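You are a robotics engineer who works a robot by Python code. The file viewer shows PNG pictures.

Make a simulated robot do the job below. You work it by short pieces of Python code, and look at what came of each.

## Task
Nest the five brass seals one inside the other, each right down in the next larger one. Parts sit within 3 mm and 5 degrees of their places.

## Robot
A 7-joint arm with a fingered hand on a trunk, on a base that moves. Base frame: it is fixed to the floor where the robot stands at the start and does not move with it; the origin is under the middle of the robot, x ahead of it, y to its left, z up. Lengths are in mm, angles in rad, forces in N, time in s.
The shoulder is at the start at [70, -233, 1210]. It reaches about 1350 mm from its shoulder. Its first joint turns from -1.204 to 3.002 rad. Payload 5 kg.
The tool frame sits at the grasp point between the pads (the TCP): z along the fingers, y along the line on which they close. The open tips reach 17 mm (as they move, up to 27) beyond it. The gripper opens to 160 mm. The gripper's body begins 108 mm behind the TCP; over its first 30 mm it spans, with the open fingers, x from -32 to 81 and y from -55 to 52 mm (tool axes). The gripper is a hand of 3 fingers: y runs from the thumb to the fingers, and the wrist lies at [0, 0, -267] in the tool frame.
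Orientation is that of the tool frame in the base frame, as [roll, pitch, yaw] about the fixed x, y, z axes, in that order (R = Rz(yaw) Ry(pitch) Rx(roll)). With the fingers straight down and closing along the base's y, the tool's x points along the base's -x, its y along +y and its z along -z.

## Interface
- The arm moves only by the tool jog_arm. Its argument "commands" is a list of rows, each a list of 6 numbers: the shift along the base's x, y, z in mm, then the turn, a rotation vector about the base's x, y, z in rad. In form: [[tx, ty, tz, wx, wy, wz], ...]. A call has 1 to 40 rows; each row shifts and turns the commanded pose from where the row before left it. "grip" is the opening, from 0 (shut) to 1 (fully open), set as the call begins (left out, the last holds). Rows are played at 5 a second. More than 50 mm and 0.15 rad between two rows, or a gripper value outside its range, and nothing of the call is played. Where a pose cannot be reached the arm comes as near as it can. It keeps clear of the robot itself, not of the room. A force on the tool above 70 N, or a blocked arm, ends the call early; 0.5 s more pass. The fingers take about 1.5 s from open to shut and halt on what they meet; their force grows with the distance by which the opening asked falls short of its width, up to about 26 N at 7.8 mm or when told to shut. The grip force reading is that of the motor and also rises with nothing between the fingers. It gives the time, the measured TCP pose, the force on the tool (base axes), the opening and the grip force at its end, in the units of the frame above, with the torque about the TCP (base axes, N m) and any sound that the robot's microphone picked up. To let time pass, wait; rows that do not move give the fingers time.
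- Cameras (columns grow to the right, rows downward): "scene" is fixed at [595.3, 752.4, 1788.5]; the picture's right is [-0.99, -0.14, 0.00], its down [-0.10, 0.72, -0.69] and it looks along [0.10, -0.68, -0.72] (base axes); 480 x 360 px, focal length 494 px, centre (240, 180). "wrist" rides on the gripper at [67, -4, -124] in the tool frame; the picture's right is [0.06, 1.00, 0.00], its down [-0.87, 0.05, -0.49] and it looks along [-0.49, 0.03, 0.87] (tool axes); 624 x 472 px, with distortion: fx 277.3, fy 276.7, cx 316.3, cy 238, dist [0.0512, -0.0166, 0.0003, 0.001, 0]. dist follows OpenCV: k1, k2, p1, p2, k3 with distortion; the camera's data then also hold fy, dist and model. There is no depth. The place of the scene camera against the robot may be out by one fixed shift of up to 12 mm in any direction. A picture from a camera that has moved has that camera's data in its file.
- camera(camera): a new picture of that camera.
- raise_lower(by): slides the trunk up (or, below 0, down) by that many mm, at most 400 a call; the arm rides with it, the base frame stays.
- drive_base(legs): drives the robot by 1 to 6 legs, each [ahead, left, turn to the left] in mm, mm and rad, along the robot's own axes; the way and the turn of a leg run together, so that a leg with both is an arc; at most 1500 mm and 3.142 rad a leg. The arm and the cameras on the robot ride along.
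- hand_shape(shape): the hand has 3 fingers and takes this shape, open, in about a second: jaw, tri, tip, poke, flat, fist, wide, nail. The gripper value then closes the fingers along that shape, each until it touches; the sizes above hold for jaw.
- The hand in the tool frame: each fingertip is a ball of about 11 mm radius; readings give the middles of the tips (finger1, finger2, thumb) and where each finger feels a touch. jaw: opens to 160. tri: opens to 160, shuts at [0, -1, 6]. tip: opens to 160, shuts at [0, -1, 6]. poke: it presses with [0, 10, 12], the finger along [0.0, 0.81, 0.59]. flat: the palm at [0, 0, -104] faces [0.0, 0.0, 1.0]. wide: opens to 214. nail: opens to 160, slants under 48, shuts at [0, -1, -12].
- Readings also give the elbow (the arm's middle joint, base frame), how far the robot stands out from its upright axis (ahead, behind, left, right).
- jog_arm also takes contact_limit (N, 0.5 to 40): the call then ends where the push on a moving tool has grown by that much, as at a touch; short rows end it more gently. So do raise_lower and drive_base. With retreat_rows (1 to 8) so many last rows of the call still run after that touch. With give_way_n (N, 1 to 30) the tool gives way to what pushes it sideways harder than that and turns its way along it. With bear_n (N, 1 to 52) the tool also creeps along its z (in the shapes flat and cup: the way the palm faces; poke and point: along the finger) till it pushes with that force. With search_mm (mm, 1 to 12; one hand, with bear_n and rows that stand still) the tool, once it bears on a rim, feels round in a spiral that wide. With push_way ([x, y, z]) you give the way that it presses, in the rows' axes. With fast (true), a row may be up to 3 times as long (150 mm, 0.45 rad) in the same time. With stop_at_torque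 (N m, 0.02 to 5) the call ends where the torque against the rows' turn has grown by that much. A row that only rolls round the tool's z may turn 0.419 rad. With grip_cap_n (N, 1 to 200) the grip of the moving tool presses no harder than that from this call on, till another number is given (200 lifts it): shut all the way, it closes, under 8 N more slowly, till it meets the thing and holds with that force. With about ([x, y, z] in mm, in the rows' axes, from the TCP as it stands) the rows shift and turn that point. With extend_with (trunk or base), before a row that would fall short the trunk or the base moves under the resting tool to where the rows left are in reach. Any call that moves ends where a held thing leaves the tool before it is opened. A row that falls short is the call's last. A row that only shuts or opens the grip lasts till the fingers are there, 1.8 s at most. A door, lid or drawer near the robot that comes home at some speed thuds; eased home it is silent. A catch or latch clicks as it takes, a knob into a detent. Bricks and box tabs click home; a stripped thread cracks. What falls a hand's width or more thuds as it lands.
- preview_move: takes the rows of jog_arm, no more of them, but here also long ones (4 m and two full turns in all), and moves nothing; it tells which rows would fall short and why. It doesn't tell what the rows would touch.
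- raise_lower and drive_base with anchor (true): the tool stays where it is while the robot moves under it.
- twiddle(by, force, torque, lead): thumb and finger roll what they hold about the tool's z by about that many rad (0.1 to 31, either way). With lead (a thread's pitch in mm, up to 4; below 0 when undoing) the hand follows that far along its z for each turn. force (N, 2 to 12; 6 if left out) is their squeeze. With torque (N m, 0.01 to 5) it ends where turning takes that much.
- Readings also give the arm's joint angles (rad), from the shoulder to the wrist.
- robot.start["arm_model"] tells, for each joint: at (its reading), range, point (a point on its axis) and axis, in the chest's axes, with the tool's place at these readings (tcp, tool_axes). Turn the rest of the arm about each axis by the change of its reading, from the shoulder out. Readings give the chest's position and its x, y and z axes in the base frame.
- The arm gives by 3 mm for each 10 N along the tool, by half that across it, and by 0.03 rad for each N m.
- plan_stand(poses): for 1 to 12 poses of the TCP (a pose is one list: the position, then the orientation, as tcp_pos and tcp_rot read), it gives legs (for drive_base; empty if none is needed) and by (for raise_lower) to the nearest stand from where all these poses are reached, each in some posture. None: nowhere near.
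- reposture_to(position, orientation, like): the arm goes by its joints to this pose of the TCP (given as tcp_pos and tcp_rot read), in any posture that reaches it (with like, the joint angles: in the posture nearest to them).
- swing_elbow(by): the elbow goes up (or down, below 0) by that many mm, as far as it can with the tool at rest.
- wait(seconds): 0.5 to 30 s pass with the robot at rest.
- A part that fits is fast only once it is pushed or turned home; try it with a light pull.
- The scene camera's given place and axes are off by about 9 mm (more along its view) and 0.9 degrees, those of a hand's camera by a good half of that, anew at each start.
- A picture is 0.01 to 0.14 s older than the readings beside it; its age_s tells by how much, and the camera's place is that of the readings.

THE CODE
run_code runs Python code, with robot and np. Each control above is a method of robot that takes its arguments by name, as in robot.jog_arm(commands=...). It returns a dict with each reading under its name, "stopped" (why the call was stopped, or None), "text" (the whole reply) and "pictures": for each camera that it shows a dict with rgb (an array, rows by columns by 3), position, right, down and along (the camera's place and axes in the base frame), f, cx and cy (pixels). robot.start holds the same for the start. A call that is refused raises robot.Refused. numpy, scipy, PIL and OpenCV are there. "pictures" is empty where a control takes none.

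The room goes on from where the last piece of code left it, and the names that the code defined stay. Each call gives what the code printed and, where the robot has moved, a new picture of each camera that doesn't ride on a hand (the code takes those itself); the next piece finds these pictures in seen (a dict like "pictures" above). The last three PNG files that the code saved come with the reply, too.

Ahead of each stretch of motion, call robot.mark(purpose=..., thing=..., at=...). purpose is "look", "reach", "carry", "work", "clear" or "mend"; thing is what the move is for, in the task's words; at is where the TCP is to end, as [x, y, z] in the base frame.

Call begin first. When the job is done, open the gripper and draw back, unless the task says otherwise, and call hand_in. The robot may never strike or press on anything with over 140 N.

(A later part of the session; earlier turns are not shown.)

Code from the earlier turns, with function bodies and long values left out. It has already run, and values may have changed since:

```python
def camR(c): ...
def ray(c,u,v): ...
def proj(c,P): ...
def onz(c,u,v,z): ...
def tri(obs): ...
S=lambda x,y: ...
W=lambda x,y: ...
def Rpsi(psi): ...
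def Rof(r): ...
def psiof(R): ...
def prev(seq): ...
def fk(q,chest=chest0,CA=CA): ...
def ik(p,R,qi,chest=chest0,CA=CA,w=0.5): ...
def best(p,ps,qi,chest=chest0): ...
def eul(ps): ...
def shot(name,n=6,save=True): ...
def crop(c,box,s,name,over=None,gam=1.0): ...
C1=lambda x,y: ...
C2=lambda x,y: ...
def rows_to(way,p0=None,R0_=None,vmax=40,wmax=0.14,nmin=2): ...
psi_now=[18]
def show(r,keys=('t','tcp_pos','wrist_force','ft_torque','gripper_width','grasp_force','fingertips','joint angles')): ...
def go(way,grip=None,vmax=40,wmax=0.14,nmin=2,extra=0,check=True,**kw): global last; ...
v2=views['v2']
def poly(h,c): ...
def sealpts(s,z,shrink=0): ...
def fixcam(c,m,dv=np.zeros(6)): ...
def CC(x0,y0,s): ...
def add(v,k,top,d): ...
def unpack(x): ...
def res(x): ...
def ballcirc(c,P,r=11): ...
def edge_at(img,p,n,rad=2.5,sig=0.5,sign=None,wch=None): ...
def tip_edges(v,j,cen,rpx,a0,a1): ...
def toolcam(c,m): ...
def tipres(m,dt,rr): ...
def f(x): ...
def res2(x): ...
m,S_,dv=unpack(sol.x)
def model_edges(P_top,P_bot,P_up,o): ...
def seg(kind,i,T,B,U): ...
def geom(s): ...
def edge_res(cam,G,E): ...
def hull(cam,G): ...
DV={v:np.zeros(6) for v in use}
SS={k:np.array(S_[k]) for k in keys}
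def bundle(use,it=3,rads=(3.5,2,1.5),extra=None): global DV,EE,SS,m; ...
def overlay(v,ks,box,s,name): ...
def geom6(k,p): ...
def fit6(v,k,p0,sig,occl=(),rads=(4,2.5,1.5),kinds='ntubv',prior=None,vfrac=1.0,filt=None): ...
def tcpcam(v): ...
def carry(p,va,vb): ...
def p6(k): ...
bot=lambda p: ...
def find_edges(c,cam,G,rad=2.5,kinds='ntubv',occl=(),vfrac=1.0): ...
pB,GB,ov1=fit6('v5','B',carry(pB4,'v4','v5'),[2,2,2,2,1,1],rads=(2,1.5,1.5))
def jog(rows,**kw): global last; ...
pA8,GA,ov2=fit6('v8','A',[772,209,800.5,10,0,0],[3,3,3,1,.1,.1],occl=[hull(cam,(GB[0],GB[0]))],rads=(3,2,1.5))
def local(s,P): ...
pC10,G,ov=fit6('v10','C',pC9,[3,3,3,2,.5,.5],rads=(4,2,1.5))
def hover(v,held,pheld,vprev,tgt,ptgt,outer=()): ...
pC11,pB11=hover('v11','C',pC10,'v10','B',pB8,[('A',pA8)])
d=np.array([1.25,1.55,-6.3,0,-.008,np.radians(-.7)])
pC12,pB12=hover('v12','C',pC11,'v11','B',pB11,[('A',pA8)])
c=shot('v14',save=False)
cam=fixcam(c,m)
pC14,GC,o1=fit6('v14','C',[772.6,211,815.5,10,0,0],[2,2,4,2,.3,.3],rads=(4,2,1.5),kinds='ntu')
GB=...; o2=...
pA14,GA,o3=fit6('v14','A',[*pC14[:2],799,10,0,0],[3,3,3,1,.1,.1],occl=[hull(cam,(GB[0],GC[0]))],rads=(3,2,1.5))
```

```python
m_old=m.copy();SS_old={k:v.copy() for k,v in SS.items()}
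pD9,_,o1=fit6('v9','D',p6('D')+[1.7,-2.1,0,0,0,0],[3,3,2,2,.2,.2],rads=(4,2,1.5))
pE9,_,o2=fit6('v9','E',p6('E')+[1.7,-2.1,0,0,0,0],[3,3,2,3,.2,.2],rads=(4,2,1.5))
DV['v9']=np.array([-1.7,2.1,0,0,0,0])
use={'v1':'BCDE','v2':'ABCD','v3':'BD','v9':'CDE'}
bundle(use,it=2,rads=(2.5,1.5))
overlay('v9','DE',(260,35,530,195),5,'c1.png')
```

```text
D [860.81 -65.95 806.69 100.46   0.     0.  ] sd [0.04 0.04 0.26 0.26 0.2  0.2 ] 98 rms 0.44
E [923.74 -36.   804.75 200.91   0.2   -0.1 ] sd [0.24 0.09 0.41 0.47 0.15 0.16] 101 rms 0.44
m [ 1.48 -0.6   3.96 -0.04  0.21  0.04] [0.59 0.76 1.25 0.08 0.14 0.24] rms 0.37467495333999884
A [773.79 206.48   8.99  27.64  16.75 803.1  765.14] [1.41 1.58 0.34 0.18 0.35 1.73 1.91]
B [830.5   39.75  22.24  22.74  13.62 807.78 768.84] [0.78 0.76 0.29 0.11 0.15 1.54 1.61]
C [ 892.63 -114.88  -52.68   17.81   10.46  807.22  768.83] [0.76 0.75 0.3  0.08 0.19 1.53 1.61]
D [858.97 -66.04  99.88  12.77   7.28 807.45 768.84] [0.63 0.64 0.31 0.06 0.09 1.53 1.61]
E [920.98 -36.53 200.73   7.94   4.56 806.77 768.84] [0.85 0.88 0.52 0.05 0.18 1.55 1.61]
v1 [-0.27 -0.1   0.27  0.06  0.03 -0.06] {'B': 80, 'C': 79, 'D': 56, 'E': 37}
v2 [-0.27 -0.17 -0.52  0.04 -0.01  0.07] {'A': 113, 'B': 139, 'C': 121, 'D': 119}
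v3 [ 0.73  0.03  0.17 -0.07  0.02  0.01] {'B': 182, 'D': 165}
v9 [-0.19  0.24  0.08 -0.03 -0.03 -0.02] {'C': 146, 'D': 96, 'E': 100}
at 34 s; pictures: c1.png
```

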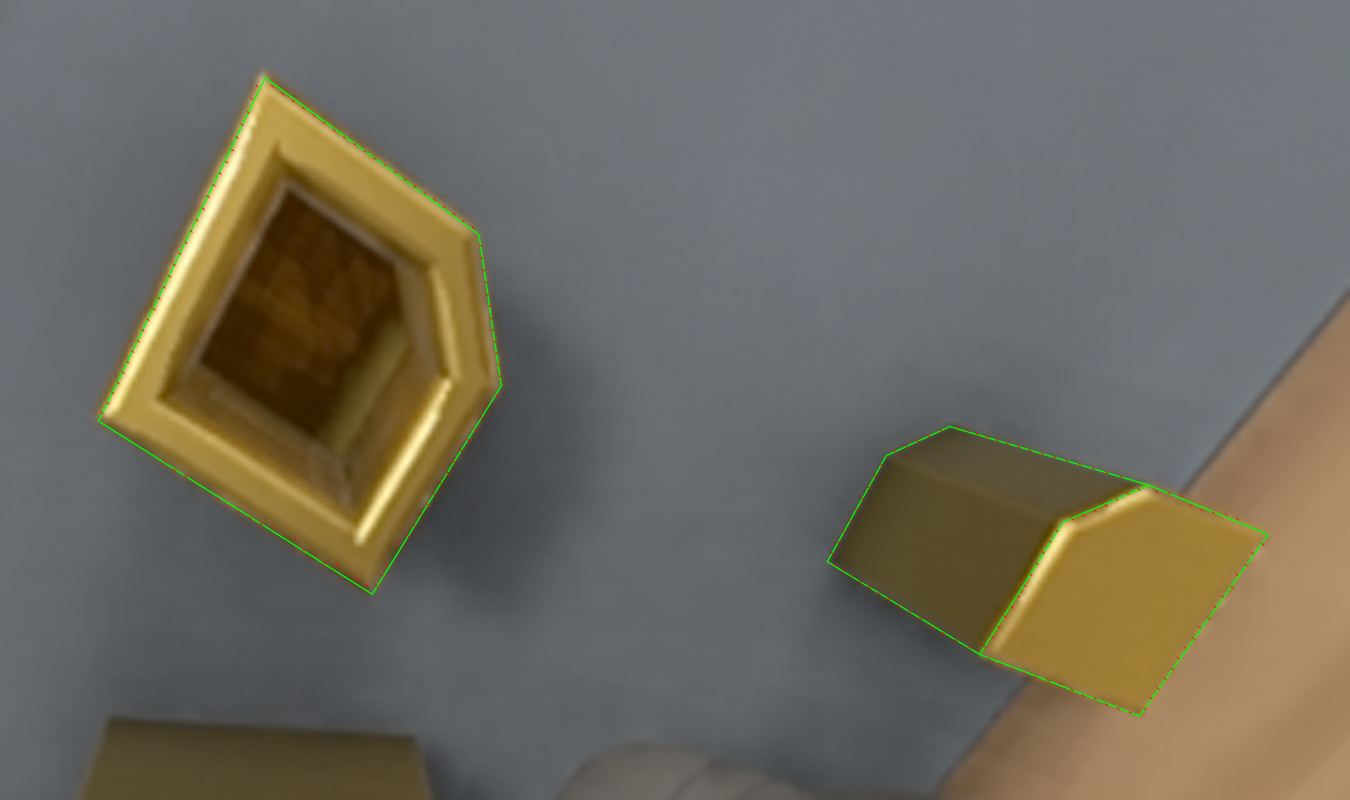

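```python
m=m_old.copy()
tc=toolcam(v2,m)
def onx(uv,x):
    d=ray(tc,*uv);o=tc['position'];return o+d*(x-o[0])/d[0]
# thumb distal joint, near face, in v9 (opening 55.6)
for x in (10,12,14):
    print(x,[onx(W(*p),x) for p in [(383,441),(318,447),(446,443),(385,420),(380,468)]])
print(onx(W(415,570),-12),onx(W(452,540),-12))
```

```text
10 [array([ 10.  , -50.01, -13.47]), array([ 10.  , -61.12, -17.82]), array([ 10.  , -37.21, -12.68]), array([ 10.  , -53.54,  -2.98]), array([ 10.  , -46.2 , -24.96])]
12 [array([ 12.  , -48.22, -17.36]), array([ 12.  , -58.93, -21.55]), array([ 12. , -35.9, -16.6]), array([ 12.  , -51.63,  -7.26]), array([ 12.  , -44.56, -28.44])]
14 [array([ 14.  , -46.44, -21.26]), array([ 14.  , -56.74, -25.29]), array([ 14.  , -34.58, -20.52]), array([ 14.  , -49.72, -11.53]), array([ 14.  , -42.91, -31.91])]
[-12.   -41.12 -28.43] [-12.   -36.62 -17.52]
at 34 s; pictures: none, as the robot has not moved
```

```python
robot.mark(purpose='reach',thing='second smallest brass seal',at=[858,-66,807])
psi_now[0]=10
go([([772,210,872],10),([856,-59,870],100),([858,-65.8,845],100),([858,-65.8,807.5],100)],grip=44/160,vmax=38)
c=shot('v15')
pD15,G,ov=fit6('v15','D',p6('D')+[-2,.5,0,0,0,0],[3,3,3,2,.2,.2],rads=(6,3,1.5))
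crop(c,(230,130,400,290),6,'c1.png',over=ov,gam=.7);print(tcpcam('v15')[0])
def intool(v,p):
    t,R=tcpcam(v);return R.T@(p[:3]-t),(p[3]-psiof(R)+180)%360-180
print(intool('v15',pD15),intool('v10',pC10),intool('v12',pC12),intool('v5',pB))
```

```text
stopped: None | psi 99.84 zaxis [0.0016, 0.0003, -1.0] {'t': 37.4, 'tcp_pos': [860.8, -67.4, 808.0], 'wrist_force': [-0.2, 0.0, 0.7], 'ft_torque': [0.0, 0.02, 0.01], 'gripper_width': 45.1, 'grasp_force': 0.1, 'fingertips': [[15.6, 32.8, 6.3], [-14.7, 32.0, 6.7], [0.1, -34.1, 4.9]], 'joint angles': [1.894, 0.279, -2.222, 1.508, -1.028, 0.337, -0.522]} {"joints allow a turn about the tool's z of": [3.665, -2.618]}
[array([ 874.6, -133.6,  933.8]), array([ 874.6, -133.6,  933.8])] ['stopped', 'text', 'taken', 'pictures']
D [859.84 -65.13 807.51  99.61  -0.01   0.06] sd [0.08 0.21 0.38 0.4  0.17 0.18] 89 rms 0.52
[859.35 -68.04 809.41]
(array([-2.78, -0.97,  1.91]), np.float64(-0.24441735700230538)) (array([-0.17, -0.24,  0.02]), np.float64(-0.23627131659634415)) (array([-0.02, -0.52, -0.02]), np.float64(0.6493791524368078)) (array([-0.42, -0.57, -0.6 ]), np.float64(0.1965738899932319))
at 37 s; pictures: scene, v15.png, c1.png
```

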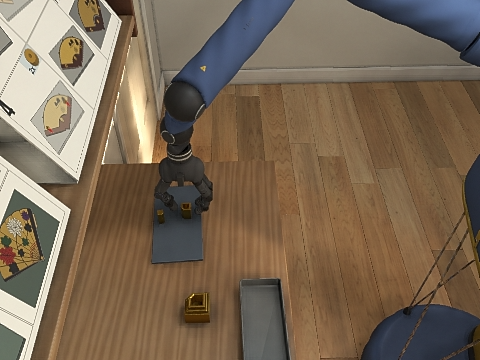

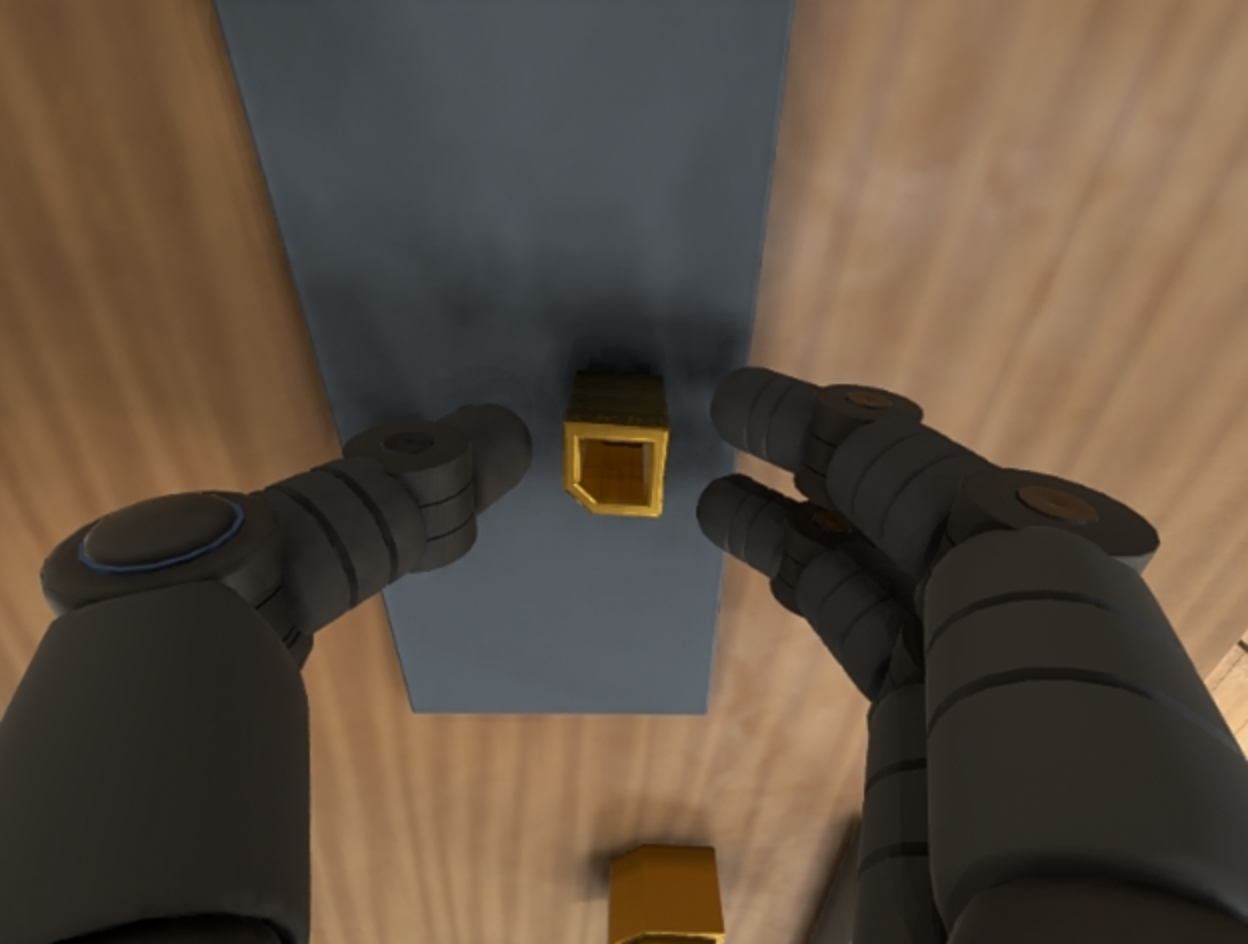

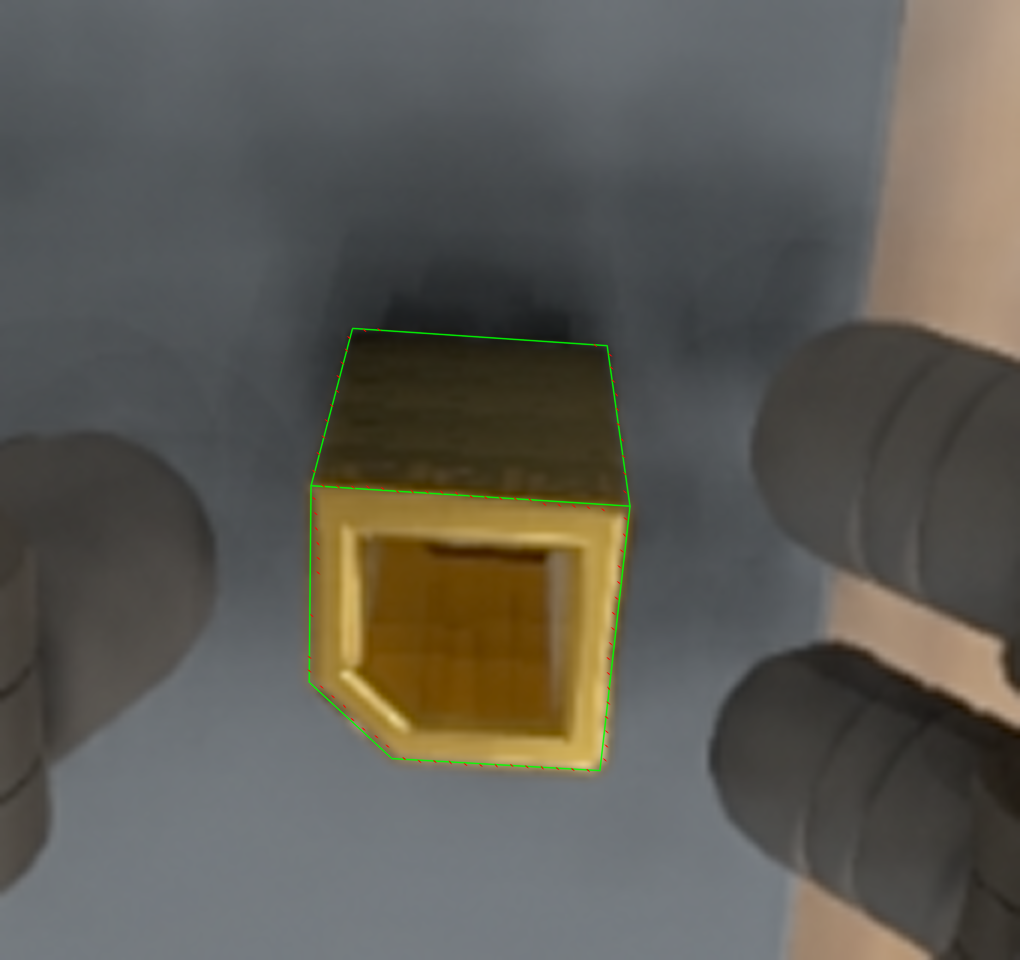

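```python
t,R=tcpcam('v15');d=R@np.array([-2.6,-.5,2.2])
jog([list(d)+[0,0,0]],grip=35/160)
c=shot('v16',save=False)
pD16,G,ov=fit6('v16','D',pD15,[3,3,3,2,.2,.2],rads=(4,2,1.5));print(intool('v16',pD16))
q,_=intool('v16',pD16)
if abs(q[0])<1.3 and q[2]<1.2:
    jog([[0]*6,[0]*6],grip=0,grip_cap_n=12)
    c=shot('v17',save=False)
    pD17,G,ov=fit6('v17','D',pD16,[3,3,3,3,1,1],rads=(4,2,1.5));print(intool('v17',pD17))
crop(c,(230,130,400,290),6,'c1.png',over=ov,gam=.7)
```

```text
stopped: None | psi 99.84 zaxis [0.0035, 0.0006, -1.0] {'t': 38.0, 'tcp_pos': [858.2, -63.9, 806.6], 'wrist_force': [0.8, -0.6, -0.5], 'ft_torque': [-0.01, -0.03, 0.02], 'gripper_width': 39.1, 'grasp_force': 2.3, 'fingertips': [[14.7, 28.9, 5.8], [-14.8, 29.6, 5.7], [0.0, -28.2, 4.0]], 'joint angles': [1.89, 0.276, -2.22, 1.508, -1.026, 0.333, -0.517]} {"joints allow a turn about the tool's z of": [3.665, -2.618]}
[array([ 873.7, -130.4,  930.4]), array([ 873.7, -130.4,  930.4])] ['stopped', 'text', 'taken', 'pictures']
D [859.22 -65.47 807.47  99.26   0.03   0.12] sd [0.08 0.19 0.37 0.35 0.17 0.17] 84 rms 0.45
(array([ 0.69, -0.72, -1.49]), np.float64(-0.5551070867724093))
stopped: None | psi 99.84 zaxis [0.0035, 0.0006, -1.0] {'t': 39.3, 'tcp_pos': [858.1, -63.6, 806.7], 'wrist_force': [0.0, 0.3, 0.1], 'ft_torque': [-0.01, 0.0, -0.01], 'gripper_width': 21.8, 'grasp_force': 12.5, 'fingertips': [[15.9, 19.8, 6.1], [-14.5, 19.4, 6.1], [-0.2, -22.5, 5.1]], 'joint angles': [1.89, 0.274, -2.22, 1.508, -1.028, 0.333, -0.517]} {'mean force': [-0.25, -0.08, -0.02], 'touch': [[13.7, 11.9, 6.3], [-10.9, 11.8, 6.1], [-0.3, -14.6, 5.0]], "joints allow a turn about the tool's z of": [3.665, -2.618]}
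[array([ 873.6, -130.1,  930.5]), array([ 873.6, -130.1,  930.5])] ['stopped', 'text', 'taken', 'pictures']
D [859.61 -65.18 806.94 100.     0.35  -0.25] sd [0.09 0.22 0.41 0.42 0.35 0.38] 80 rms 0.46
(array([ 0.82, -1.2 , -0.84]), np.float64(0.2026050150999481))
at 39 s; pictures: scene, c1.png
```

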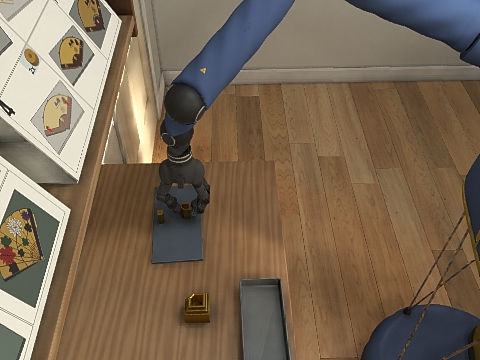

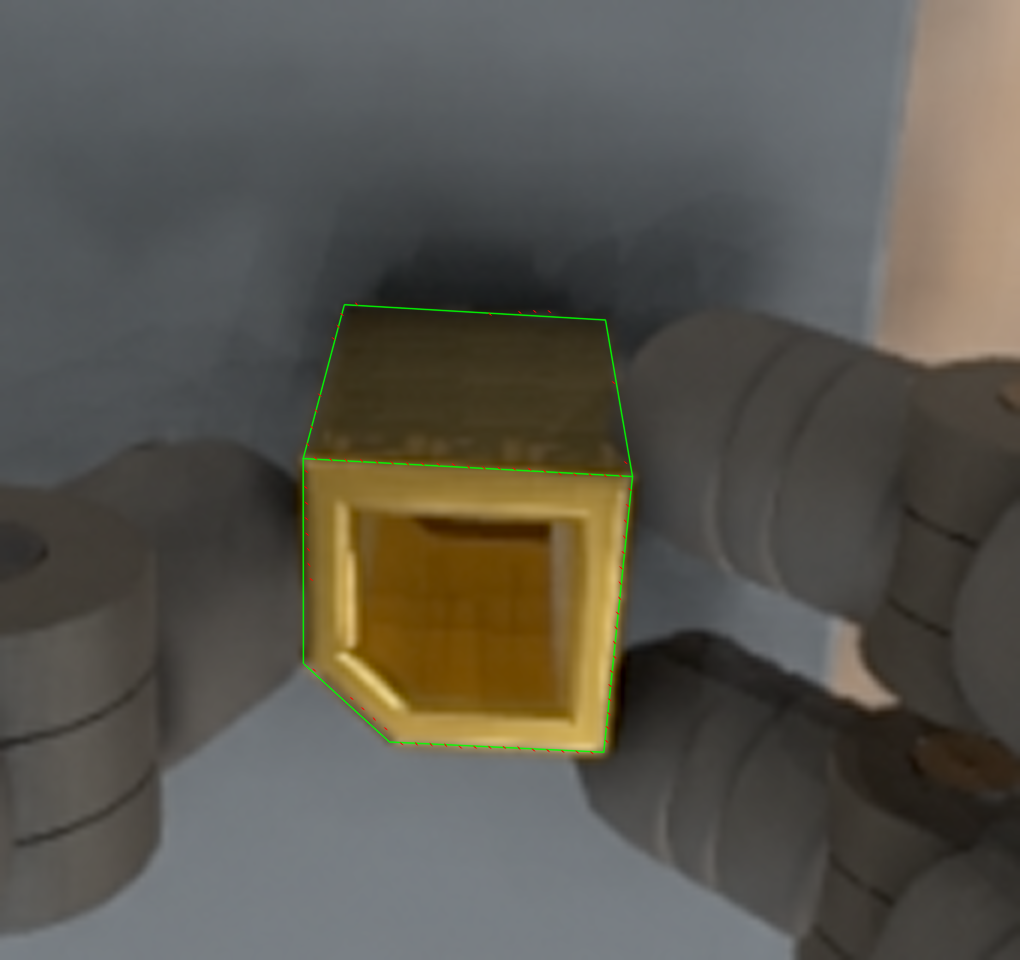

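```python
robot.mark(purpose='carry',thing='second smallest brass seal into the nest',at=[772,212,834])
go([([858.1,-63.6,845],99.8),([856,-57,888],97),([775,205,888],10),([772.4,212.4,860.5],10)],vmax=38,extra=1)
pCn=np.array([771.8,211.4,814.3,10.1,0,0])
pD18,pC18=hover('v18','D',pD17,'v17','C',pCn,[('A',pA14)])
```

```text
stopped: None | psi 10.00 zaxis [0.0028, 0.0072, -1.0] {'t': 42.9, 'tcp_pos': [773.8, 211.3, 860.0], 'wrist_force': [-0.5, 0.7, -1.6], 'ft_torque': [0.0, 0.02, 0.02], 'gripper_width': 21.3, 'grasp_force': 12.2, 'fingertips': [[15.9, 19.8, 6.1], [-14.5, 19.4, 6.1], [-0.5, -22.8, 3.3]], 'joint angles': [1.845, -0.045, -1.955, 1.415, -1.213, 0.323, 1.293]} {'touch': [[15.2, 12.3, 6.2], [-11.4, 12.5, 6.0], [0.1, -14.1, 4.9]], "joints allow a turn about the tool's z of": [1.745, -4.712]}
[array([708.6, 197.5, 984.5]), array([708.6, 197.5, 984.5])] ['stopped', 'text', 'taken', 'pictures']
D [773.27 212.31 861.63  11.29   0.24   0.19] sd [0.21 0.09 0.36 0.4  0.35 0.22] 103 rms 0.52
C [773.23 211.54 814.39  10.32  -0.    -0.  ] sd [0.23 0.13 0.73 0.51 0.1  0.1 ] 39 rms 0.36
A [772.96 211.04 797.49  10.18  -0.02   0.13] sd [0.1  0.07 0.41 0.2  0.1  0.09] 117 rms 0.40
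offset [ 0.08 -0.92 -8.44] yaw -0.97 tcp [774.23 213.72 860.27]
at 43 s; pictures: scene, c1.png, c2.png
```

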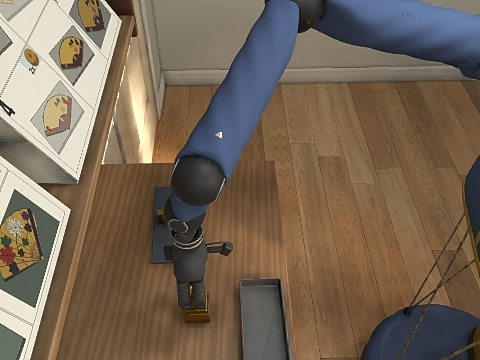

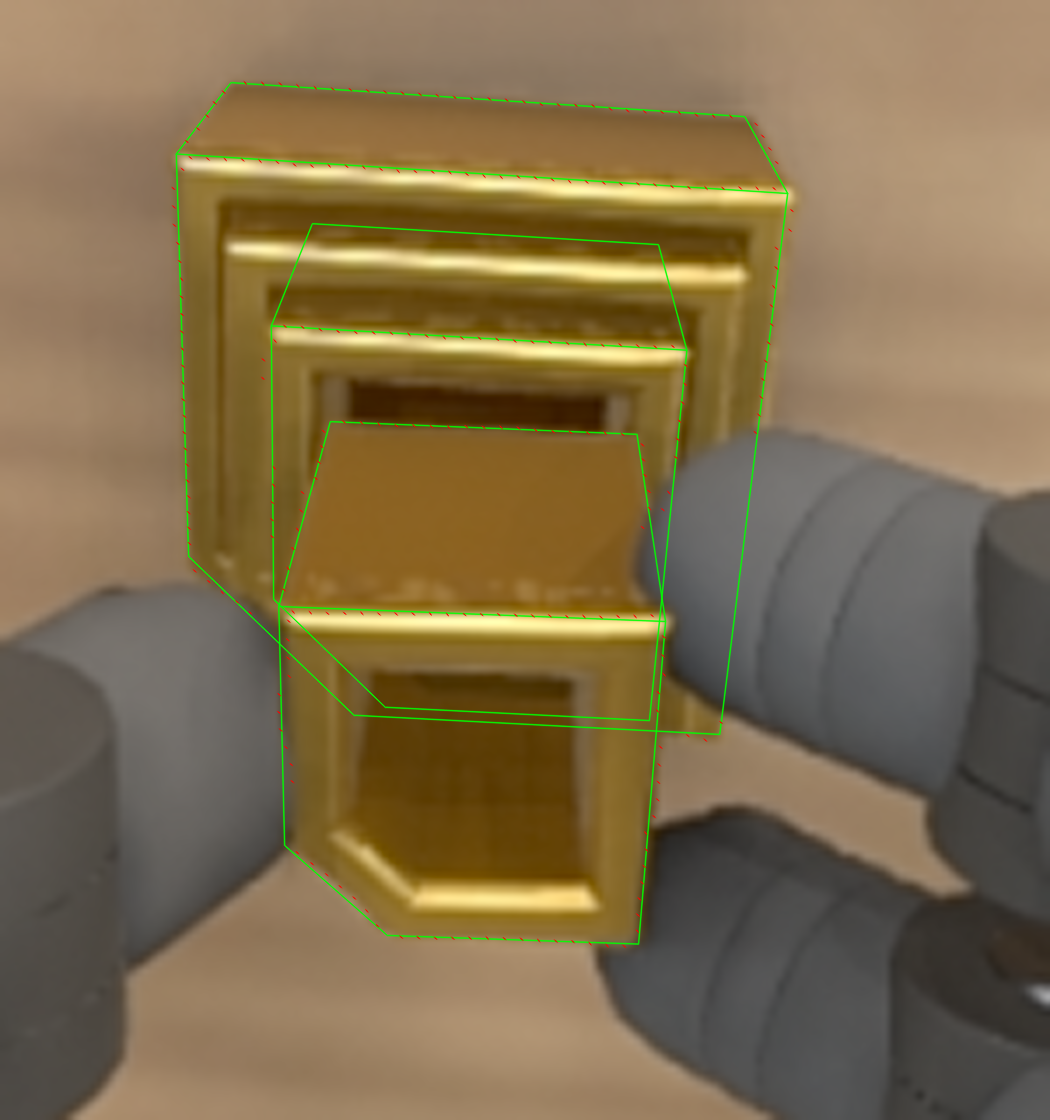

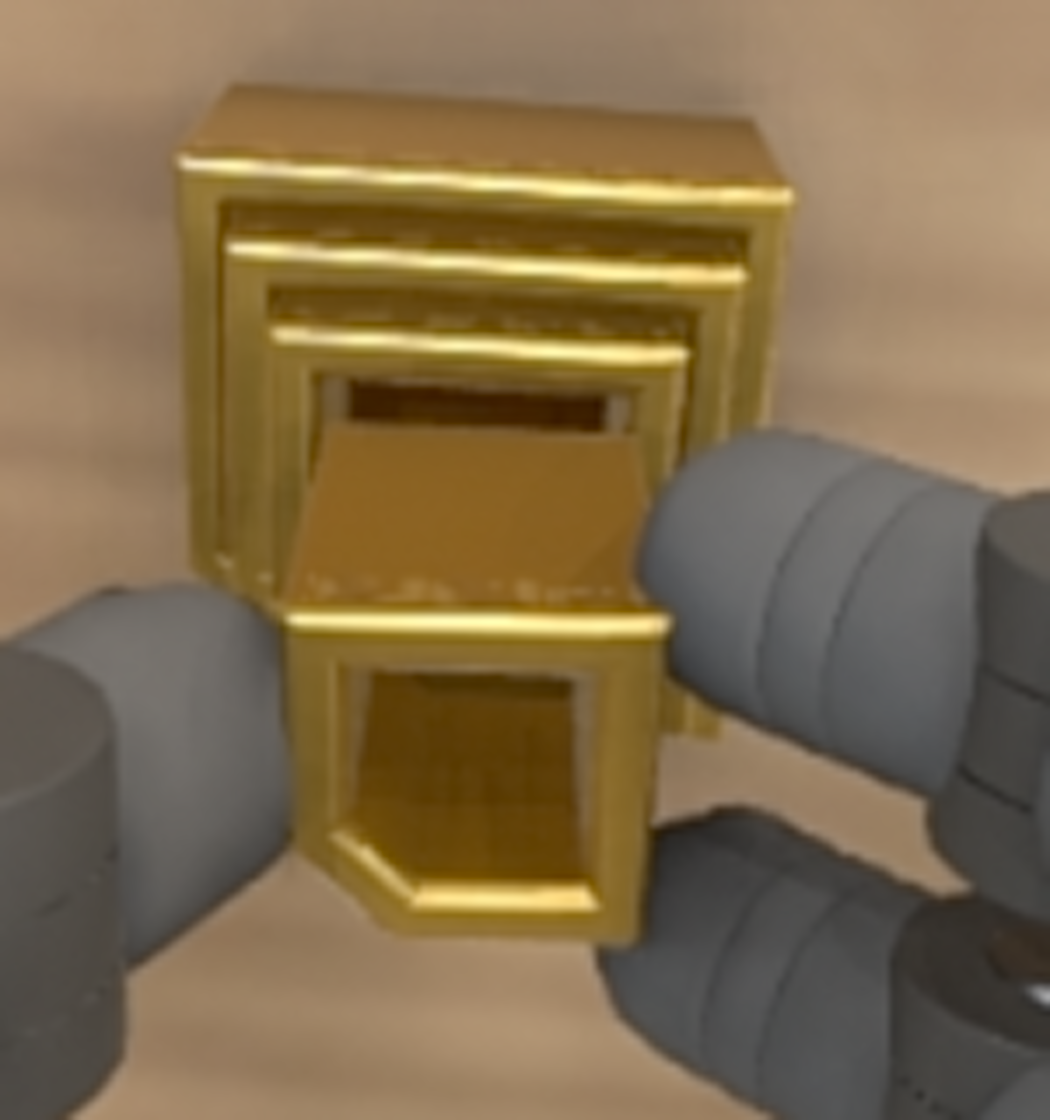

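```python
d=np.array([0,-.8,-5,-.003,0,np.radians(-1.0)])
jog([d*.6,d*.4],contact_limit=4)
pD19,pC19=hover('v19','D',pD18,'v18','C',pC18,[('A',pA14)])
```

```text
stopped: None | psi 9.09 zaxis [0.0027, 0.002, -1.0] {'t': 43.7, 'tcp_pos': [774.1, 210.2, 856.0], 'wrist_force': [-0.4, -0.7, -1.5], 'ft_torque': [-0.02, 0.01, -0.04], 'gripper_width': 21.3, 'grasp_force': 12.0, 'fingertips': [[15.9, 19.8, 6.1], [-14.5, 19.4, 6.1], [-0.5, -22.8, 3.3]], 'joint angles': [1.838, -0.045, -1.957, 1.414, -1.218, 0.318, 1.307]} {'touch': [[14.7, 11.7, 6.0], [-11.0, 11.9, 5.8], [0.0, -14.1, 4.4]], "joints allow a turn about the tool's z of": [1.745, -4.712]}
[array([708.7, 195.8, 980.1]), array([708.7, 195.8, 980.1])] ['stopped', 'text', 'taken', 'pictures']
D [773.64 208.86 857.19  10.38  -0.16   0.19] sd [0.21 0.09 0.37 0.43 0.35 0.22] 105 rms 0.54
C [773.79 209.62 814.86  10.37  -0.     0.  ] sd [0.25 0.19 0.82 0.52 0.1  0.1 ] 33 rms 0.32
A [773.48 209.17 797.84  10.    -0.02   0.14] sd [0.1  0.07 0.42 0.19 0.1  0.09] 112 rms 0.41
offset [ 0.28  0.87 -3.53] yaw -0.01 tcp [774.62 210.19 855.8 ]
at 44 s; pictures: scene, c1.png, c2.png
```

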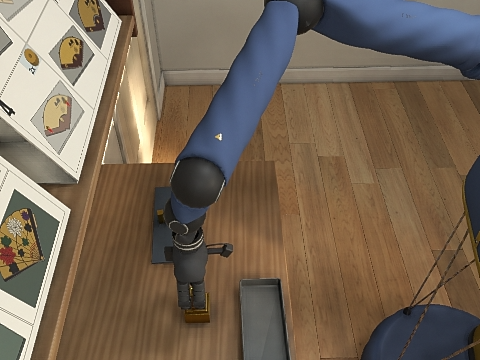

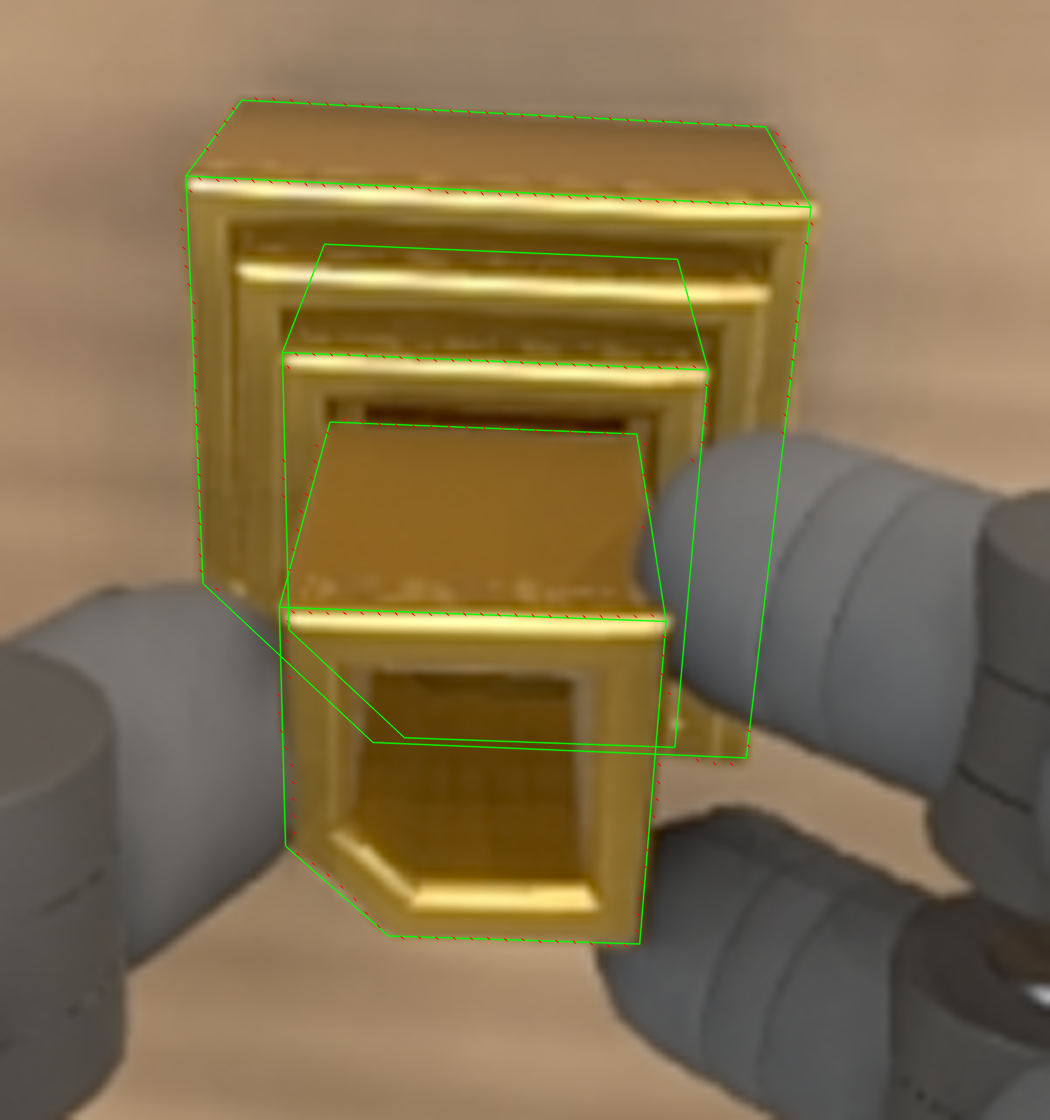

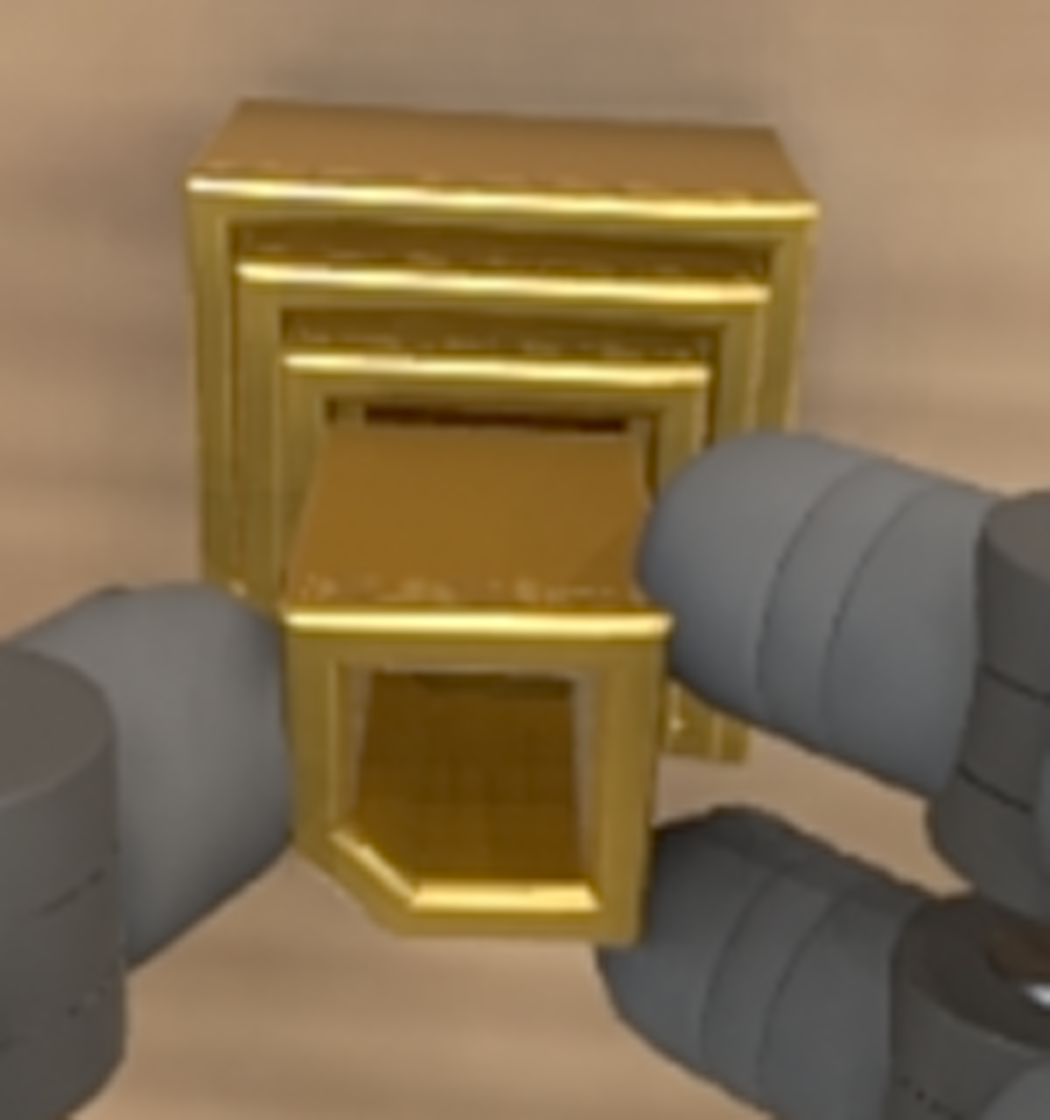

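```python
jog([[.1,.65,-1.3,0,0,0],[0,0,-3,0,0,0],[0,0,-5,0,0,0],[0,0,-5,0,0,0],[0,0,-4.5,0,0,0],[0,0,-4,0,0,0]],contact_limit=5)
c=shot('v20',save=False)
crop(c,(240,120,390,280),7,'c1.png',gam=.7);print(tcpcam('v20')[0])
```

```text
stopped: None | psi 9.09 zaxis [0.0007, 0.0017, -1.0] {'t': 45.3, 'tcp_pos': [773.0, 212.0, 832.7], 'wrist_force': [0.0, -0.7, -0.8], 'ft_torque': [-0.03, -0.02, 0.01], 'gripper_width': 21.3, 'grasp_force': 11.6, 'fingertips': [[15.9, 19.8, 6.1], [-14.5, 19.4, 6.1], [-0.5, -22.8, 3.3]], 'joint angles': [1.81, -0.051, -1.967, 1.405, -1.206, 0.295, 1.306]} {'touch': [[15.1, 12.4, 6.5], [-10.7, 11.9, 5.9], [0.0, -13.9, 5.0]], "joints allow a turn about the tool's z of": [1.745, -4.712]}
[array([708.2, 197.6, 956.6]), array([708.2, 197.6, 956.6])] ['stopped', 'text', 'taken', 'pictures']
[774.02 212.09 832.26]
at 45 s; pictures: scene, c1.png
```

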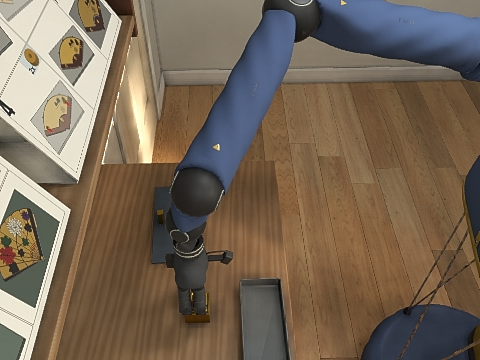

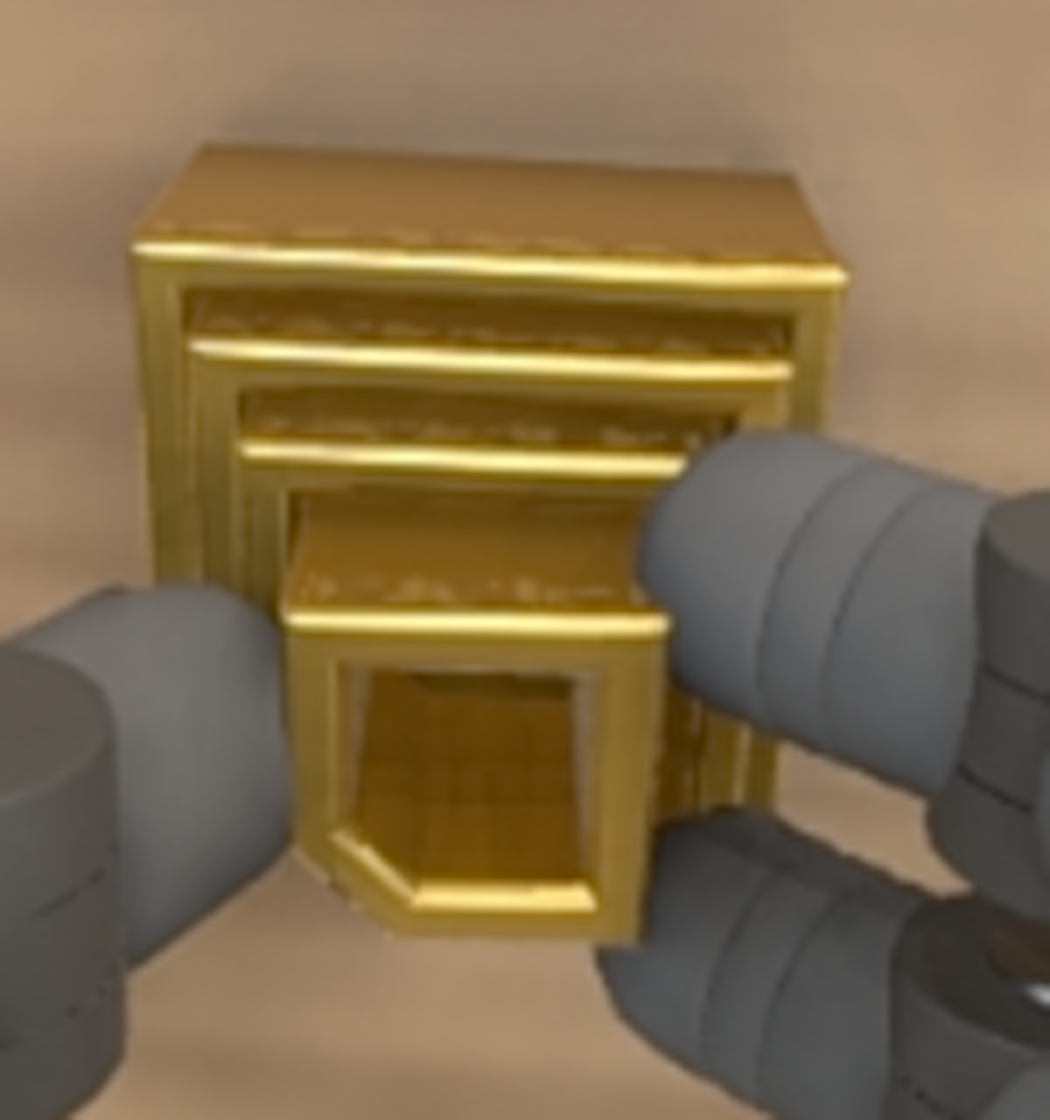

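```python
robot.mark(purpose='clear',thing='second smallest brass seal',at=[773,212,833])
jog([[0]*6,[0]*6],grip=42/160)
c=shot('v21',save=False);cam=fixcam(c,m)
pD21,GD,o1=fit6('v21','D',[773.3,211,822,10,0,0],[2,2,4,2,.3,.3],rads=(4,2,1.5),kinds='ntu')
pA21,GA,o3=fit6('v21','A',[*pD21[:2],798,10,0,0],[3,3,3,1,.1,.1],occl=[hull(cam,(GD[0],GD[0]))],rads=(3,2,1.5))
crop(c,(240,120,390,280),7,'c1.png',over=o1+o3,gam=.7)
```

```text
stopped: None | psi 9.09 zaxis [0.0027, 0.002, -1.0] {'t': 46.7, 'tcp_pos': [772.6, 210.8, 833.1], 'wrist_force': [0.6, -0.3, 0.0], 'ft_torque': [0.02, 0.04, 0.01], 'gripper_width': 40.9, 'grasp_force': 0.1, 'fingertips': [[15.3, 30.3, 5.4], [-15.5, 30.9, 6.8], [0.5, -32.7, 5.7]], 'joint angles': [1.81, -0.051, -1.967, 1.407, -1.206, 0.293, 1.306]} {'mean force': [-0.13, 0.09, -0.62], "joints allow a turn about the tool's z of": [1.745, -4.712]}
[array([708.7, 196.2, 957.1]), array([708.7, 196.2, 957.1])] ['stopped', 'text', 'taken', 'pictures']
D [774.14 209.9  823.04  10.53  -0.02   0.07] sd [0.29 0.09 0.58 0.5  0.3  0.29] 66 rms 0.51
A [773.6  209.2  797.86   9.84  -0.01   0.11] sd [0.09 0.05 0.28 0.16 0.1  0.09] 152 rms 0.50
at 47 s; pictures: scene, c1.png
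```

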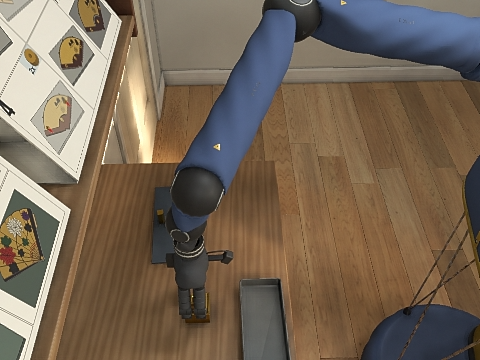

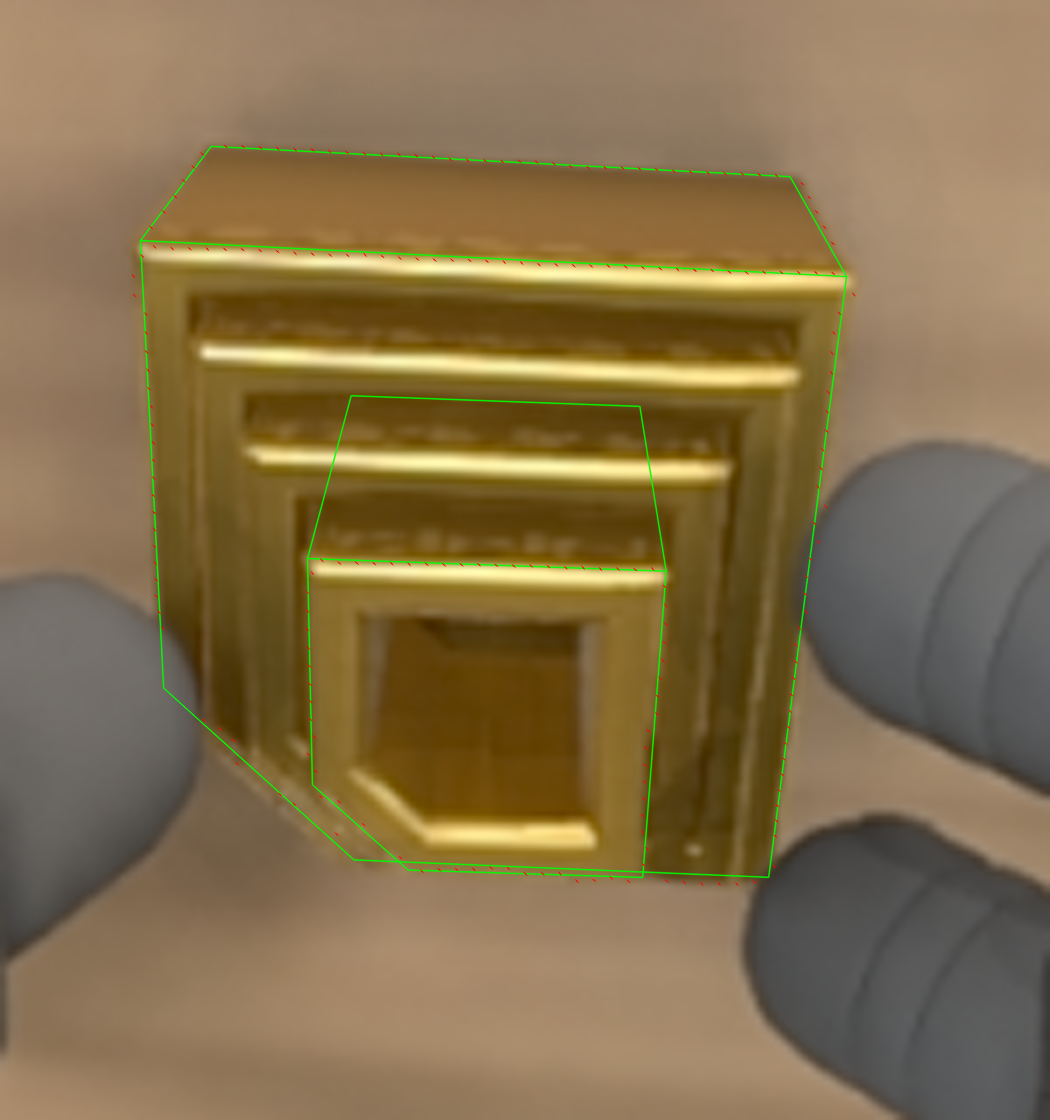

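```python
robot.mark(purpose='reach',thing='smallest brass seal',at=[923,-36,807])
psi_now[0]=9
go([([773,210,880],9),([920,-32,875],-69.3),([922.5,-36,852],-69.3)],vmax=38)
last=robot.hand_shape(shape='tip');show(last)
c=shot('v22')
pE22,G,ov=fit6('v22','E',p6('E')+[2,0,0,0,0,0],[3,3,2,2,.2,.2],rads=(6,3,1.5));print(intool('v22',pE22))
crop(c,(260,130,380,250),8,'c1.png',over=ov,gam=.7)
```

```text
stopped: None | psi -69.30 zaxis [-0.0078, -0.0008, -1.0] {'t': 49.8, 'tcp_pos': [922.6, -34.8, 849.6], 'wrist_force': [-0.5, -0.2, 0.4], 'ft_torque': [-0.02, 0.0, -0.01], 'gripper_width': 40.8, 'grasp_force': 0.1, 'fingertips': [[15.3, 30.3, 5.4], [-15.5, 30.9, 6.8], [0.5, -32.7, 5.7]], 'joint angles': [1.798, 0.216, -2.014, 1.237, -1.272, 0.335, 2.231]} {"joints allow a turn about the tool's z of": [0.873, -5.585]}
stopped: None | psi -69.19 zaxis [-0.0071, -0.0027, -1.0] {'t': 50.7, 'tcp_pos': [922.5, -34.8, 849.6], 'wrist_force': [0.3, 0.2, -0.8], 'ft_torque': [-0.01, 0.02, 0.0], 'gripper_width': 158.0, 'grasp_force': 0.1, 'fingertips': [[14.6, 86.6, 7.0], [-14.8, 87.6, 7.1], [-0.3, -90.2, 4.9]], 'joint angles': [1.798, 0.216, -2.014, 1.237, -1.272, 0.335, 2.231]} {}
[array([897. ,  26.5, 975.4]), array([897. ,  26.5, 975.4])] ['stopped', 'text', 'taken', 'pictures']
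E [923.52 -36.23 806.68 201.08   0.01  -0.05] sd [0.15 0.33 0.89 0.75 0.18 0.17] 55 rms 0.27
(array([-1.  , -0.7 , 44.26]), np.float64(-89.73174852016041))
at 51 s; pictures: scene, v22.png, c1.png
```

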